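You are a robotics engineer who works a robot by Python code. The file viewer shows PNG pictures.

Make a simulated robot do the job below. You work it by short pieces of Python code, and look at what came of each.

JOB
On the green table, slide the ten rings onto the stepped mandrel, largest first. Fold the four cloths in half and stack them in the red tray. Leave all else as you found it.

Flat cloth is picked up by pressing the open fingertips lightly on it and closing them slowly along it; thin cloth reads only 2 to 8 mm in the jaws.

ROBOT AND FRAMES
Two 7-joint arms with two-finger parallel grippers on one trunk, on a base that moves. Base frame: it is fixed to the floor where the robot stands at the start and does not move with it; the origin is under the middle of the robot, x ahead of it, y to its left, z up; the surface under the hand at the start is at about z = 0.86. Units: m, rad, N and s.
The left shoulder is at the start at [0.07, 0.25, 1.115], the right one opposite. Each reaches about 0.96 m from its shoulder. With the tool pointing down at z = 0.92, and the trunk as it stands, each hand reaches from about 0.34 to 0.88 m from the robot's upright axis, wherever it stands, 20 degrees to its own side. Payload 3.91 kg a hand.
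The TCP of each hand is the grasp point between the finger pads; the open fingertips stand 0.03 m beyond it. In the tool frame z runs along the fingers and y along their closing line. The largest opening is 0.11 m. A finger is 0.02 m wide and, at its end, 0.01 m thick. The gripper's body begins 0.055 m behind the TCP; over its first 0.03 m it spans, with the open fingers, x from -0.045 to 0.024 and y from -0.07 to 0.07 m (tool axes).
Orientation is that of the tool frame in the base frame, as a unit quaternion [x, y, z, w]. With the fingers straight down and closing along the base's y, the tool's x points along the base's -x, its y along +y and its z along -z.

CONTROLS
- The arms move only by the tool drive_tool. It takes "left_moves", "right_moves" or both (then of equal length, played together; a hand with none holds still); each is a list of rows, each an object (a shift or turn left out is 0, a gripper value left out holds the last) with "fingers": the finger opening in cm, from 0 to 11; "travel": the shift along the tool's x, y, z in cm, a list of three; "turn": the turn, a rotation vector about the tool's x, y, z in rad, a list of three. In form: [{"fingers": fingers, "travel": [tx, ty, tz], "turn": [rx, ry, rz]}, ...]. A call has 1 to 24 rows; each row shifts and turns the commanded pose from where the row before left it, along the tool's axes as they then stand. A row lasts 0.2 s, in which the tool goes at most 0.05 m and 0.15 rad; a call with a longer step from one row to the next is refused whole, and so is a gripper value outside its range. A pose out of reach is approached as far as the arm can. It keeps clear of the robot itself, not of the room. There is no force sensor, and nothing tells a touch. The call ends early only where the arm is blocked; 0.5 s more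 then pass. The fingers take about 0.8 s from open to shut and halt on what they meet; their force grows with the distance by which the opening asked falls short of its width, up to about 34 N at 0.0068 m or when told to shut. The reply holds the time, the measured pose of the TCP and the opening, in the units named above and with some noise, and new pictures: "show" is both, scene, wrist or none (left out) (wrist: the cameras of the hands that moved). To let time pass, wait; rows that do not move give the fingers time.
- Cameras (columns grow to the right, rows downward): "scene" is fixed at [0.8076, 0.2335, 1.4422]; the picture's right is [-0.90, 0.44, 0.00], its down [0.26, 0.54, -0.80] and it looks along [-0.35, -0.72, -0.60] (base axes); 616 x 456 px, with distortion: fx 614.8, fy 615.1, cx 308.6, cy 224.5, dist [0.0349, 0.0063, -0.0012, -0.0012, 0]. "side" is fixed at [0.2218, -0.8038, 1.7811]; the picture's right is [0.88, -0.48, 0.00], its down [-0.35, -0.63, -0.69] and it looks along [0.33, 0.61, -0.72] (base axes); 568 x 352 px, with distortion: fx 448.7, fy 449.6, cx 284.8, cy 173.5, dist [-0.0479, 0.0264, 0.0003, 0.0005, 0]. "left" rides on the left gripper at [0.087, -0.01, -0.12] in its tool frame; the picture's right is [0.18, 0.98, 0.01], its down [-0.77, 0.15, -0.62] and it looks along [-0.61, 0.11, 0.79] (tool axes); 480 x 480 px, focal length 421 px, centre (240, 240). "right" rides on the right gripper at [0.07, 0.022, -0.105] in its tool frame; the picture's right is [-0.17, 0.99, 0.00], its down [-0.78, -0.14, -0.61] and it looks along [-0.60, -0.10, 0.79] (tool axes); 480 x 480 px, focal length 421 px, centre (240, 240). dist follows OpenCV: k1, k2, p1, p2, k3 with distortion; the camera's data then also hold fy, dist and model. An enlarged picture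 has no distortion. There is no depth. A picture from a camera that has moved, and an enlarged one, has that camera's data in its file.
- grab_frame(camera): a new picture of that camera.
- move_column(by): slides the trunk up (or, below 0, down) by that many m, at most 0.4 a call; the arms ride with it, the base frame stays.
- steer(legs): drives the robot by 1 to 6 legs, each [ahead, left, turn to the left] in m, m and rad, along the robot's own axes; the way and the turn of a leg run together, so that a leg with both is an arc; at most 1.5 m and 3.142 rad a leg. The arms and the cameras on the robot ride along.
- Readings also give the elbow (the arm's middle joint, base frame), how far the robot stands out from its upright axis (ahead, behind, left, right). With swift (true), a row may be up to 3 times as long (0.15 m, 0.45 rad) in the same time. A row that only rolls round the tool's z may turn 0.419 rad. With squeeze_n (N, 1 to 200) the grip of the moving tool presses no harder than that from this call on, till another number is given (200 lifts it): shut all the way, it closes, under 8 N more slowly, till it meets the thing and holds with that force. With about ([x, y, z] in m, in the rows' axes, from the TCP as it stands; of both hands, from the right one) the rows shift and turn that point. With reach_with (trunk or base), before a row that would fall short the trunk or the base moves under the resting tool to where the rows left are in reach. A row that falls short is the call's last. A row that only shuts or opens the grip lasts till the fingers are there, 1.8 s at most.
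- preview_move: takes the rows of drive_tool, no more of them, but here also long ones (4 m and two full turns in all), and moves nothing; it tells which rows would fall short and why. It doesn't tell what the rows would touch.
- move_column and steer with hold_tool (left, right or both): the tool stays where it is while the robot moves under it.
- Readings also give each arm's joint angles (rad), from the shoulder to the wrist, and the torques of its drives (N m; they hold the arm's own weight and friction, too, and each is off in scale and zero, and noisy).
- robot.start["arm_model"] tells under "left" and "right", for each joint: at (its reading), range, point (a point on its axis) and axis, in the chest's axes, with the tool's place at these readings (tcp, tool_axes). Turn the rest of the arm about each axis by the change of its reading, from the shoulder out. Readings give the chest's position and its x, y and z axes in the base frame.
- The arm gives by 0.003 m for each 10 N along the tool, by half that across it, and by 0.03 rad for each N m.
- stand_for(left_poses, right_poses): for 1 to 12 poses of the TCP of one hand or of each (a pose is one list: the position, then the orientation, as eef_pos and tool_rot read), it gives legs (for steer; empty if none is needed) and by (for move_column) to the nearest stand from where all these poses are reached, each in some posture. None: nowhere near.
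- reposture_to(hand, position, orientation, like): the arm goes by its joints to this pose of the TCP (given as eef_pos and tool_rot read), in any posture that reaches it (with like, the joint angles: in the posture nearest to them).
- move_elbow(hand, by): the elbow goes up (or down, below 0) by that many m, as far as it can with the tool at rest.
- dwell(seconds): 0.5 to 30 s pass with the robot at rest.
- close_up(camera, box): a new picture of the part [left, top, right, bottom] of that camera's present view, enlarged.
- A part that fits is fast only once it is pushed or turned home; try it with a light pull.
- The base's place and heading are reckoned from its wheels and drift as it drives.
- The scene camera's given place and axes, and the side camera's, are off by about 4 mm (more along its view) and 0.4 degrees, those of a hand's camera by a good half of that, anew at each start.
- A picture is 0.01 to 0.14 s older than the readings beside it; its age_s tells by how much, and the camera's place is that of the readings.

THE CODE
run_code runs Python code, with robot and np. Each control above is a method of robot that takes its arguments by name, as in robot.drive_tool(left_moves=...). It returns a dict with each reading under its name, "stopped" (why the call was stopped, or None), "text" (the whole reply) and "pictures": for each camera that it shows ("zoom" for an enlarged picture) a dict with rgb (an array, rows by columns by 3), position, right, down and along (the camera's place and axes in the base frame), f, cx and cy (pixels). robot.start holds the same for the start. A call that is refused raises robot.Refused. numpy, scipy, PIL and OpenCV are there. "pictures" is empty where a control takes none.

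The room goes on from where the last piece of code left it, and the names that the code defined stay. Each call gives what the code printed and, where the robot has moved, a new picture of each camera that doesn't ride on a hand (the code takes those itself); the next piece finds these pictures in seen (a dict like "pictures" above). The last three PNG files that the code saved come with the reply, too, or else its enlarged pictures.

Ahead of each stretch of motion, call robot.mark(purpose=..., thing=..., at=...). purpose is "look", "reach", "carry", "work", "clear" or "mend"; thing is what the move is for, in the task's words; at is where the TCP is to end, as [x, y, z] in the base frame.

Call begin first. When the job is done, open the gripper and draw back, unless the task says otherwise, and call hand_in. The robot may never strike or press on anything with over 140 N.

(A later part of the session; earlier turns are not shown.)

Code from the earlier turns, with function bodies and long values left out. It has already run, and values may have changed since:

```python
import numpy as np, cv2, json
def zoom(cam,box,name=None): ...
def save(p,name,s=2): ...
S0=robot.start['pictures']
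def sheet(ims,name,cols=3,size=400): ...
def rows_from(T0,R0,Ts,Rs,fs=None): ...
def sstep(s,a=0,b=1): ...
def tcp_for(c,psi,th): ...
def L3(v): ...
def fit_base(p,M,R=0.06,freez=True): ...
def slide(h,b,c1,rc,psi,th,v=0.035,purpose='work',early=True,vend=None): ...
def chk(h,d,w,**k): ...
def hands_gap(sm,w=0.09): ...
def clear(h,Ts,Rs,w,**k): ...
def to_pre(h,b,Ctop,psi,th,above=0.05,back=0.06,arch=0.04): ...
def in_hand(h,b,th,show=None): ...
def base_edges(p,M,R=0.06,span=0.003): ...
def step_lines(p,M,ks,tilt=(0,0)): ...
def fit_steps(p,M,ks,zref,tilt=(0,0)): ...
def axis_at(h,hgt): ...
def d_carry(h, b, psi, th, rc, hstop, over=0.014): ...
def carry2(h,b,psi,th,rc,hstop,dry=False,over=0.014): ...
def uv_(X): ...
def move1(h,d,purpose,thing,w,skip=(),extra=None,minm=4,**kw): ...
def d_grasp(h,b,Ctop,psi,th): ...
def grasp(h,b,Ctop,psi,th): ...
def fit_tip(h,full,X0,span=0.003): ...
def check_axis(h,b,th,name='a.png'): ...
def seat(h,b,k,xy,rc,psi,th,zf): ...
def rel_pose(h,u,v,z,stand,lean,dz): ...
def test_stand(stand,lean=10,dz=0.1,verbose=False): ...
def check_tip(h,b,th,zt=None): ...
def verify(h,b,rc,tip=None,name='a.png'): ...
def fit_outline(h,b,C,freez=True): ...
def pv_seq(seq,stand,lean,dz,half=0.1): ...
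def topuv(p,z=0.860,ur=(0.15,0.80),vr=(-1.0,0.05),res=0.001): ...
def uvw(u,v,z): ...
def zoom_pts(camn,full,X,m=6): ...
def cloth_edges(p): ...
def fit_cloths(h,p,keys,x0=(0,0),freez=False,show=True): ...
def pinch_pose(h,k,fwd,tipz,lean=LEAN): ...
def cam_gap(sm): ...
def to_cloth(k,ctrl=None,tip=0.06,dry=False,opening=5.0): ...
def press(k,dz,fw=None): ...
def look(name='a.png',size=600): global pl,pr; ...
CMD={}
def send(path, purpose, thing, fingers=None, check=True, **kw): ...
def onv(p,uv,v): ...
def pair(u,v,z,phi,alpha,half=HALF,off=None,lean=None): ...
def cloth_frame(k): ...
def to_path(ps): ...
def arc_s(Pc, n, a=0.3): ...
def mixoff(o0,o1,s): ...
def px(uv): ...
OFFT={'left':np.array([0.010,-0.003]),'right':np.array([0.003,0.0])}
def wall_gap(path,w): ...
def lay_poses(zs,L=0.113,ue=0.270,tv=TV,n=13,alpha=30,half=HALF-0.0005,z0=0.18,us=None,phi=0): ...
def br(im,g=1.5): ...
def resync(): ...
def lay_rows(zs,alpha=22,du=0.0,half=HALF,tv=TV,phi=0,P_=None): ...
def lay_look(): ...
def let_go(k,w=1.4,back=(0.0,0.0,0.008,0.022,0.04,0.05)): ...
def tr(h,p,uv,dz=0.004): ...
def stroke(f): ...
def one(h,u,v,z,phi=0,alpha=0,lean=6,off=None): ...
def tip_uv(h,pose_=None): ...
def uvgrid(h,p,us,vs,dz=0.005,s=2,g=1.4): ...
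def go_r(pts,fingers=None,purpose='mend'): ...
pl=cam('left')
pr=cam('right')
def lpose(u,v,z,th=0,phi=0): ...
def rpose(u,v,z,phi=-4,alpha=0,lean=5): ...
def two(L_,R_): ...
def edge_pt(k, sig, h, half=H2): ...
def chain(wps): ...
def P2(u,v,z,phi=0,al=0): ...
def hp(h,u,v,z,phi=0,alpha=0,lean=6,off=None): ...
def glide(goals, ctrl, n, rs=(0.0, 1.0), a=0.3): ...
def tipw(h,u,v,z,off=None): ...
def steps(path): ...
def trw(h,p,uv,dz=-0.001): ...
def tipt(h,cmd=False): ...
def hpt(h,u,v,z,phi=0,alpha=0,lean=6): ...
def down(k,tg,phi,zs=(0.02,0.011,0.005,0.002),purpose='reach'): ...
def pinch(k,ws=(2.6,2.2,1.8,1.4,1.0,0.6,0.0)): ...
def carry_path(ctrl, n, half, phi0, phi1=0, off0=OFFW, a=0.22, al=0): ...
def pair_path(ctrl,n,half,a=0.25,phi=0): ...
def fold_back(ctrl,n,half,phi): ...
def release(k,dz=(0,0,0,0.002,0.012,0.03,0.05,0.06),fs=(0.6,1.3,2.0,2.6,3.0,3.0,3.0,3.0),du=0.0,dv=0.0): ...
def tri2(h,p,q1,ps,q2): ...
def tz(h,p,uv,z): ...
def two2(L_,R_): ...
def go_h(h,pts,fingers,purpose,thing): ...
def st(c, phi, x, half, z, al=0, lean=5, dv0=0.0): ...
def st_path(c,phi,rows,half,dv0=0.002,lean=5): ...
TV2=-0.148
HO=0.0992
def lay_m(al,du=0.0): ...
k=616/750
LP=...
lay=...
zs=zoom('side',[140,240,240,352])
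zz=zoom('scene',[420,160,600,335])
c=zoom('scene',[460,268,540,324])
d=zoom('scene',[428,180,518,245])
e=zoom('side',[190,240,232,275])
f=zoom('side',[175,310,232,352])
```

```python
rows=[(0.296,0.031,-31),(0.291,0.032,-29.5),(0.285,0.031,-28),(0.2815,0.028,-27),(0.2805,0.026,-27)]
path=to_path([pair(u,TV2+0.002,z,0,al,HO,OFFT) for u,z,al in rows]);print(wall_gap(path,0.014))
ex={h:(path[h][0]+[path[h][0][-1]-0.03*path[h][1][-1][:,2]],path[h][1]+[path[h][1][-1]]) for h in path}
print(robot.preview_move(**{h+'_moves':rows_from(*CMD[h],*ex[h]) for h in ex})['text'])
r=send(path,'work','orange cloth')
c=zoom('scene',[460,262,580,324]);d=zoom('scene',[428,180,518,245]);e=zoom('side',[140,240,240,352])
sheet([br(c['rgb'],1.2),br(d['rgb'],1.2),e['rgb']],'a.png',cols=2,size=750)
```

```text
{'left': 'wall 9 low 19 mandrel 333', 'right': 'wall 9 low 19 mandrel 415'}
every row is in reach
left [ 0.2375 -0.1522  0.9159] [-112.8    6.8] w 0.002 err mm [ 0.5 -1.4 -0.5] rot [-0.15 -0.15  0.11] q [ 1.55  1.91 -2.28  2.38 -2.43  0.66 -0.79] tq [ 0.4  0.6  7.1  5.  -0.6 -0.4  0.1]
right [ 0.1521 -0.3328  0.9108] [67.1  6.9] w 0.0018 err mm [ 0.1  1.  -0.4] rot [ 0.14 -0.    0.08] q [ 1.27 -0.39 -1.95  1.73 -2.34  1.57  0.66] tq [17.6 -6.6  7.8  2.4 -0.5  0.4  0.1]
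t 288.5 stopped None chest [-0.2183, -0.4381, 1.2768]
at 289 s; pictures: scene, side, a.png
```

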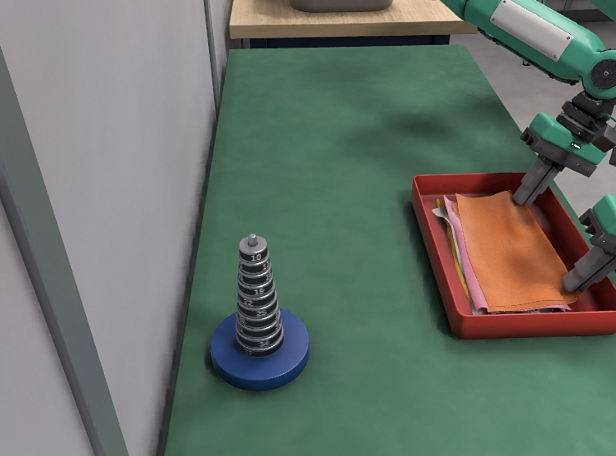

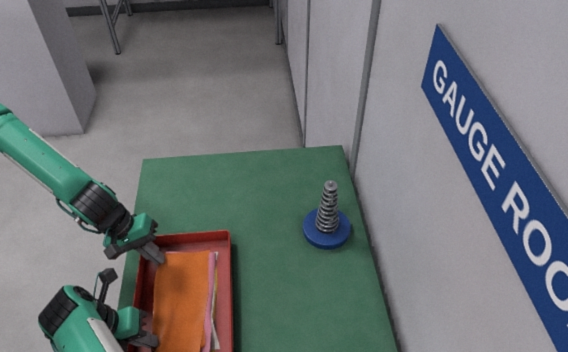

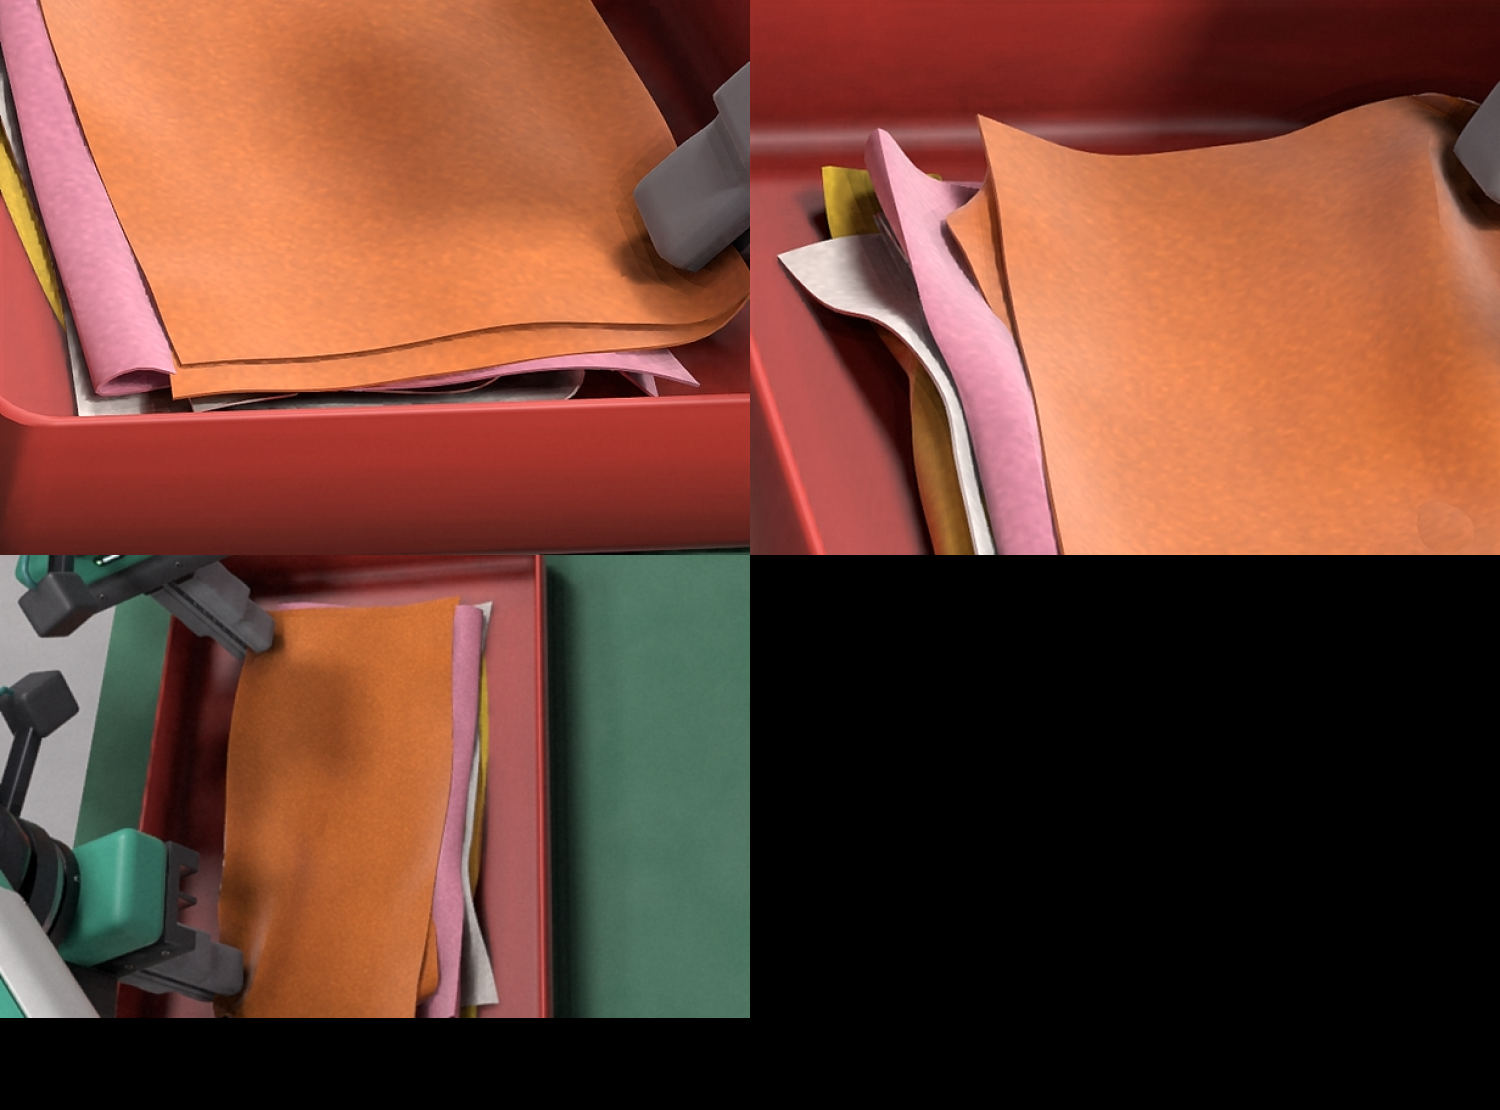

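```python
back=[(0,0),(0,0),(0.008,0),(0.02,0.002),(0.03,0.010),(0.035,0.025),(0.036,0.035)]
path={h:([CMD[h][0]-CMD[h][1][:,2]*b+[0,0,z] for b,z in back],[CMD[h][1]]*len(back)) for h in('left','right')};print(wall_gap(path,0.014))
r=send(path,'clear','orange cloth',fingers=[1.4]*len(back))
look();zs=zoom('side',[130,225,240,352]);zz=zoom('scene',[420,160,600,335]);sheet([zs['rgb'],zz['rgb']],'c.png',cols=2,size=750)
```

```text
{'left': 'wall 9 low 19 mandrel 341', 'right': 'wall 9 low 19 mandrel 421'}
left [ 0.2237 -0.1423  0.9823] [-112.8    6.8] w 0.0139 err mm [ 0.2 -1.3 -1. ] rot [-0.05 -0.09  0.12] q [ 1.44  2.06 -1.99  2.5  -2.16  0.75 -0.99] tq [-1.3  2.6  7.   3.9 -0.6 -0.5  0.1]
right [ 0.1361 -0.3308  0.9779] [67.1  6.8] w 0.0139 err mm [ 0.5  0.2 -0.2] rot [0.08 0.09 0.06] q [ 1.35 -0.4  -1.83  1.83 -2.25  1.68  0.67] tq [16.5 -5.6  8.3  2.1 -0.6  0.4  0.1]
t 290.7 stopped None chest [-0.2184, -0.4381, 1.2768]
at 291 s; pictures: scene, side, a.png, c.png
```

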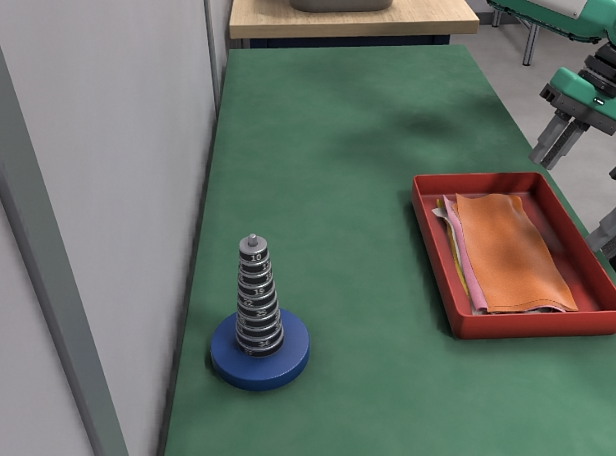

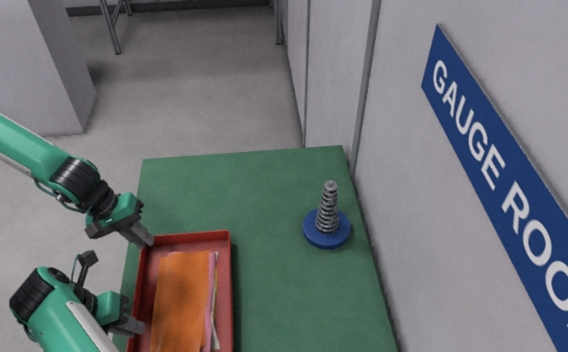

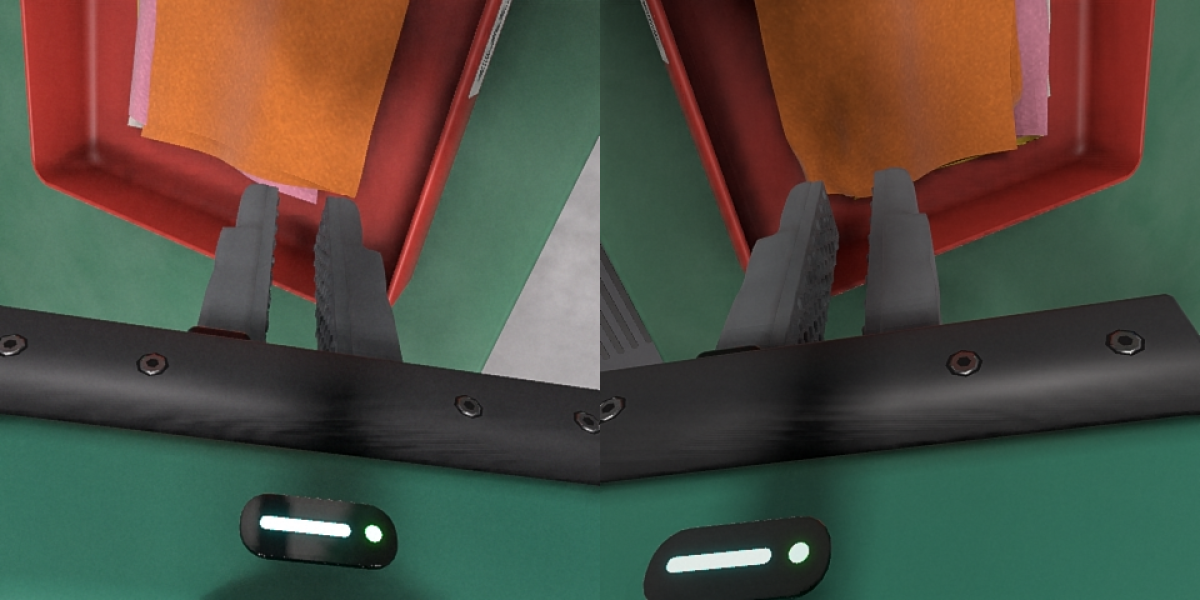

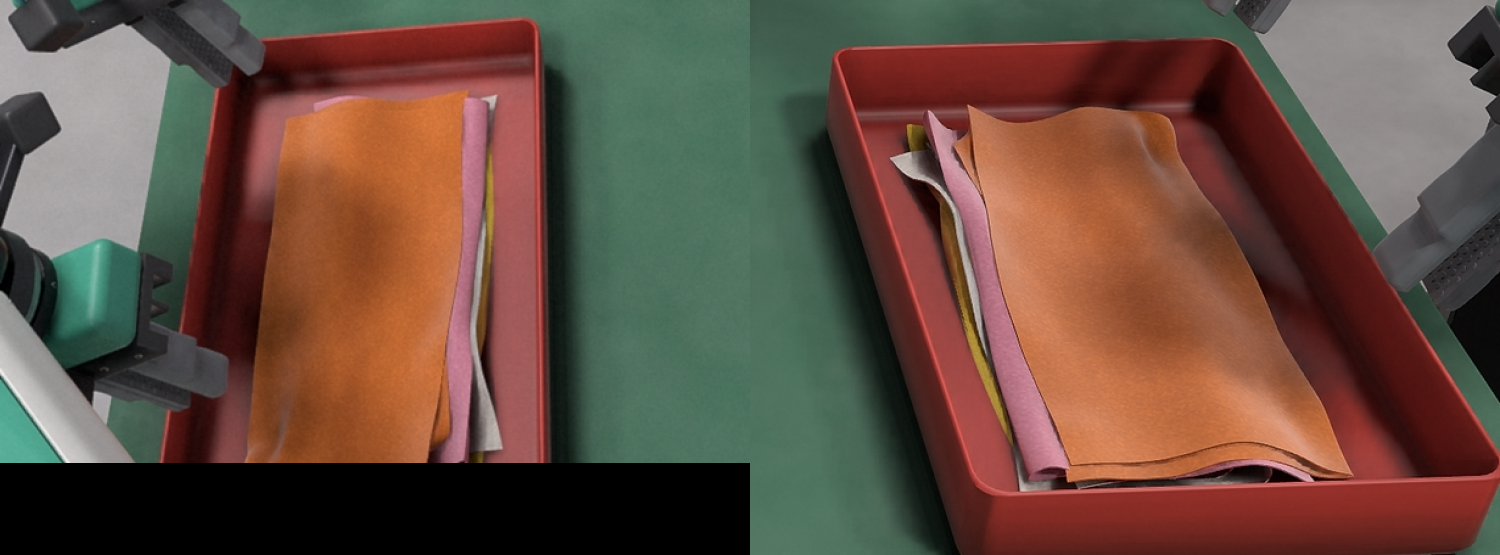

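```python
G={'left':hp('left',0.27,0.06,0.22,0,0,6),'right':hp('right',0.26,-0.37,0.22,0,0,6)}
ct={'left':[tipw('left',0.275,-0.03,0.16)],'right':[tipw('right',0.27,-0.27,0.16)]}
path=glide(G,ct,9,(0.0,0.9));print(steps(path),wall_gap(path,0.08))
r=send(path,'clear','orange cloth',fingers=[1.4,2.5,3.7,4.9,6.1,7.2,8,8,8])
m=zoom('scene',[200,225,320,395]);t=zoom('scene',[400,160,616,345]);e=zoom('scene',[455,275,590,325]);s2=zoom('side',[120,220,250,352])
sheet([m['rgb'],t['rgb'],br(e['rgb'],1.2),s2['rgb']],'a.png',cols=2,size=750)
```

```text
{'left': (np.float64(0.025), 0.066), 'right': (np.float64(0.027), 0.066)} {'left': 'wall 36 low 80 mandrel 323', 'right': 'wall 36 low 80 mandrel 422'}
left [ 0.281  -0.0547  1.1136] [-112.7    5.8] w 0.0796 err mm [-0.3 -1.1 -0. ] rot [0.22 0.07 0.18] q [ 1.47  1.93 -1.41  2.16 -1.41  1.58 -1.34] tq [ 1.1  2.3  9.9  0.4 -0.4 -0.   0.1]
right [ 0.0967 -0.4461  1.1075] [67.3  6.3] w 0.0799 err mm [-0.4 -0.  -0.9] rot [ 0.25 -0.17  0.18] q [ 1.45 -0.01 -1.43  2.13 -1.66  1.66  0.55] tq [20.7 -1.9  7.6  1.1 -0.2  0.   0.1]
t 292.9 stopped None chest [-0.2182, -0.4387, 1.2757]
at 293 s; pictures: scene, side, a.png
```

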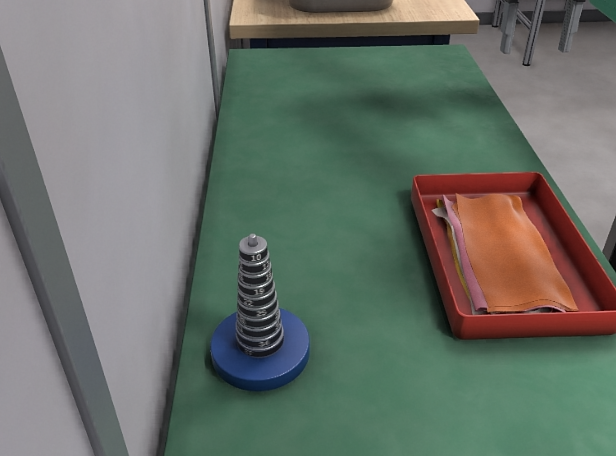

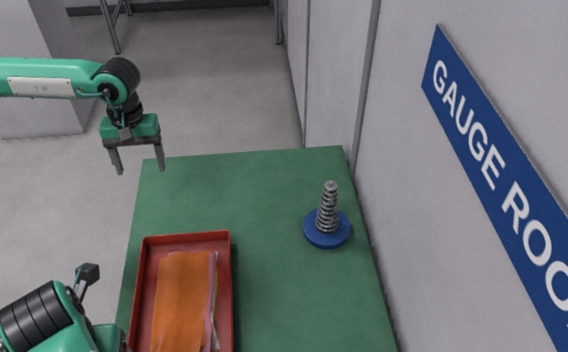

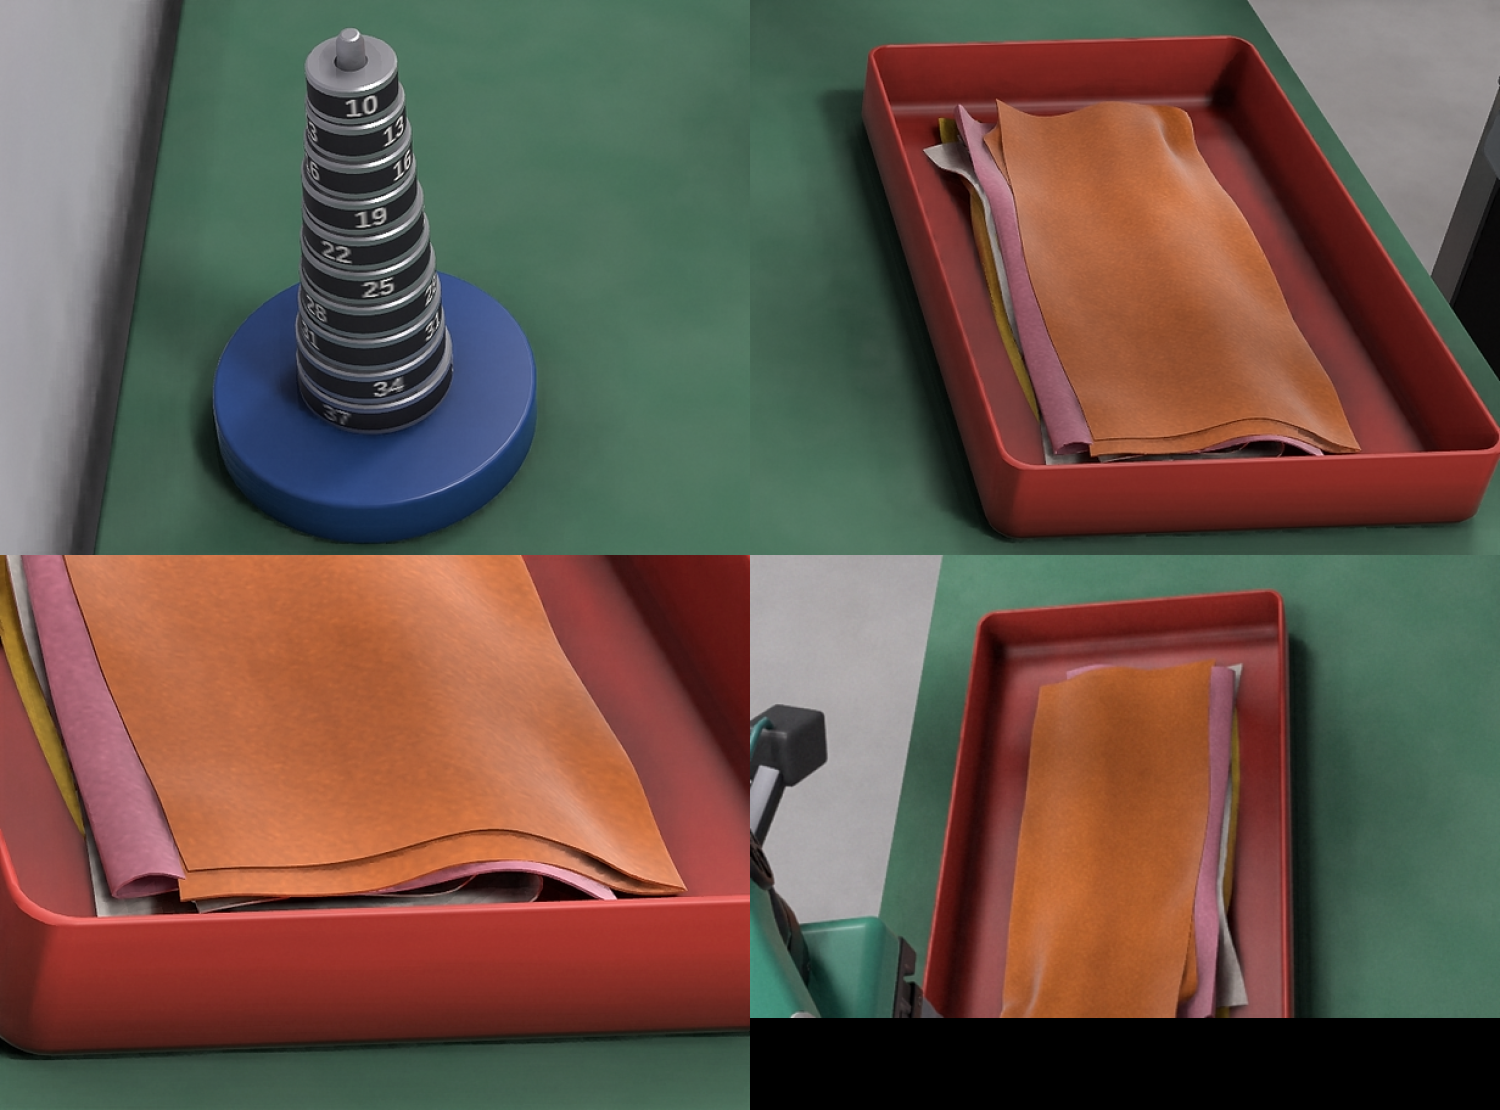

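```python
now=robot.grab_frame(camera='scene')['pictures']['scene'];s0=S0['scene'] if 'scene' in S0 else S0['pictures']['scene']
for name,(x0,y0,x1,y1) in{'tray corner near':(440,305,485,342),'tray corner far':(405,170,435,205),'mandrel foot':(208,355,310,393),'tub':(285,0,395,16)}.items():
    g0=cv2.cvtColor(s0['rgb'],cv2.COLOR_RGB2LAB).astype(np.float32);g1=cv2.cvtColor(now['rgb'],cv2.COLOR_RGB2LAB).astype(np.float32)
    ya=max(0,y0-10);xa=x0-10;res=cv2.matchTemplate(g1[ya:y1+10,xa:x1+10],g0[y0:y1,x0:x1],cv2.TM_CCOEFF_NORMED);_,v,_,loc=cv2.minMaxLoc(res);print(name,'shift px',loc[0]+xa-x0,loc[1]+ya-y0,round(v,2))
sheet([s0['rgb'],now['rgb']],'a.png',cols=2,size=700)
```

```text
tray corner near shift px 3 -10 0.3
tray corner far shift px -10 10 0.09
mandrel foot shift px 0 0 0.9
tub shift px -10 0 0.2
at 293 s; pictures: a.png
```

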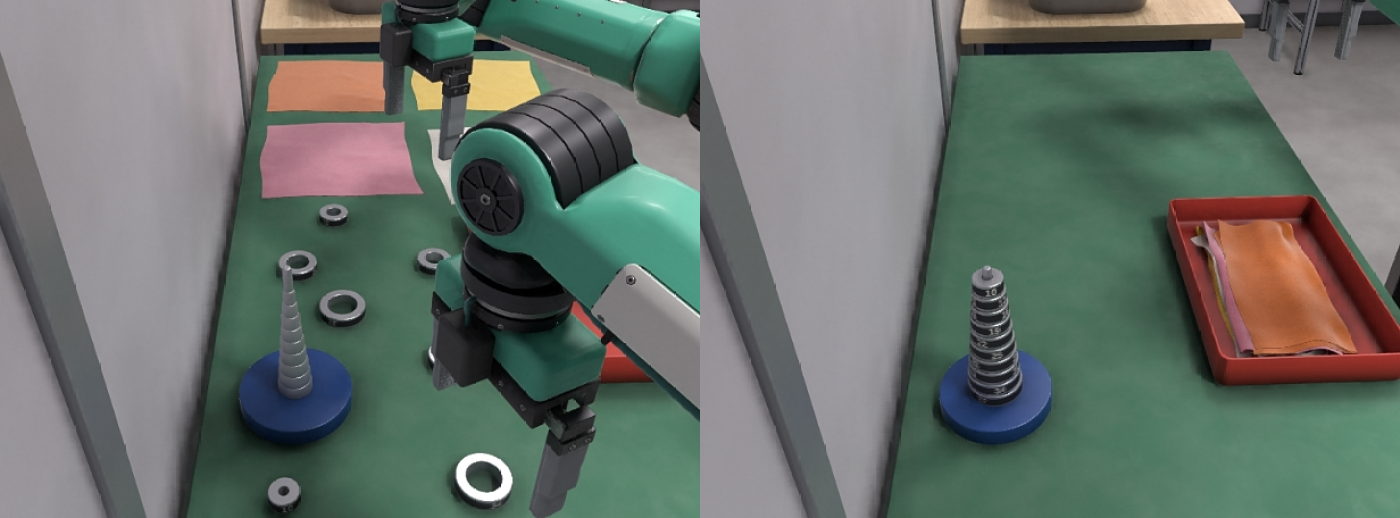

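```python
n2=robot.grab_frame(camera='side')['pictures']['side'];s1=S0['side'] if 'side' in S0 else S0['pictures']['side']
sheet([s1['rgb'][180:352,100:380],n2['rgb'][180:352,100:380],s0['rgb'][0:60,220:490],now['rgb'][0:60,220:490]],'a.png',cols=2,size=750)
```

```text
at 293 s; pictures: a.png
```

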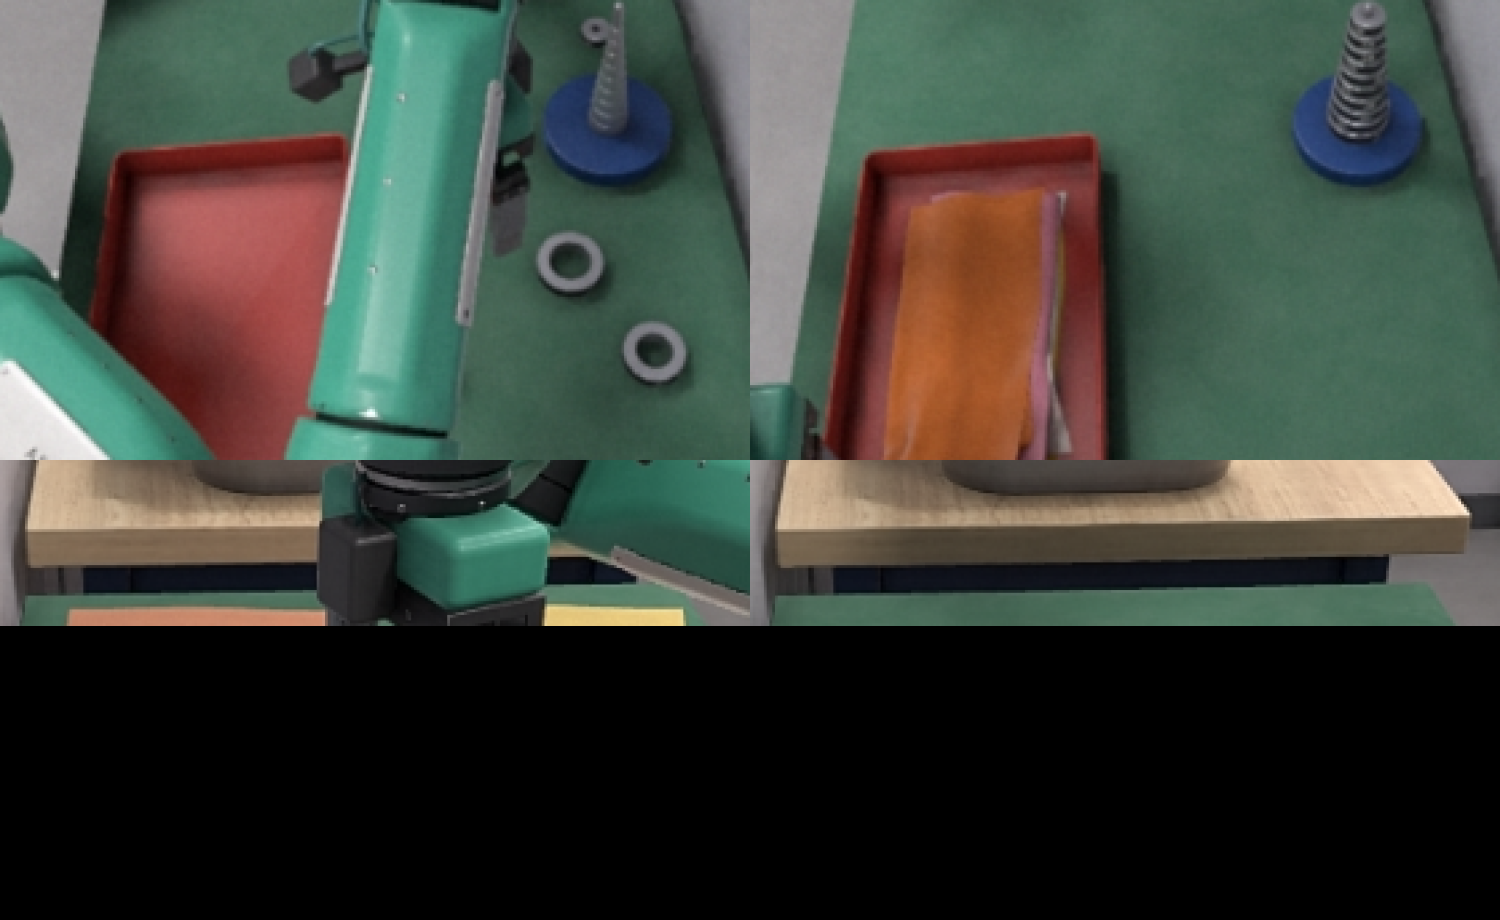

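Request:
hand_in()

```text
Handed in.
```

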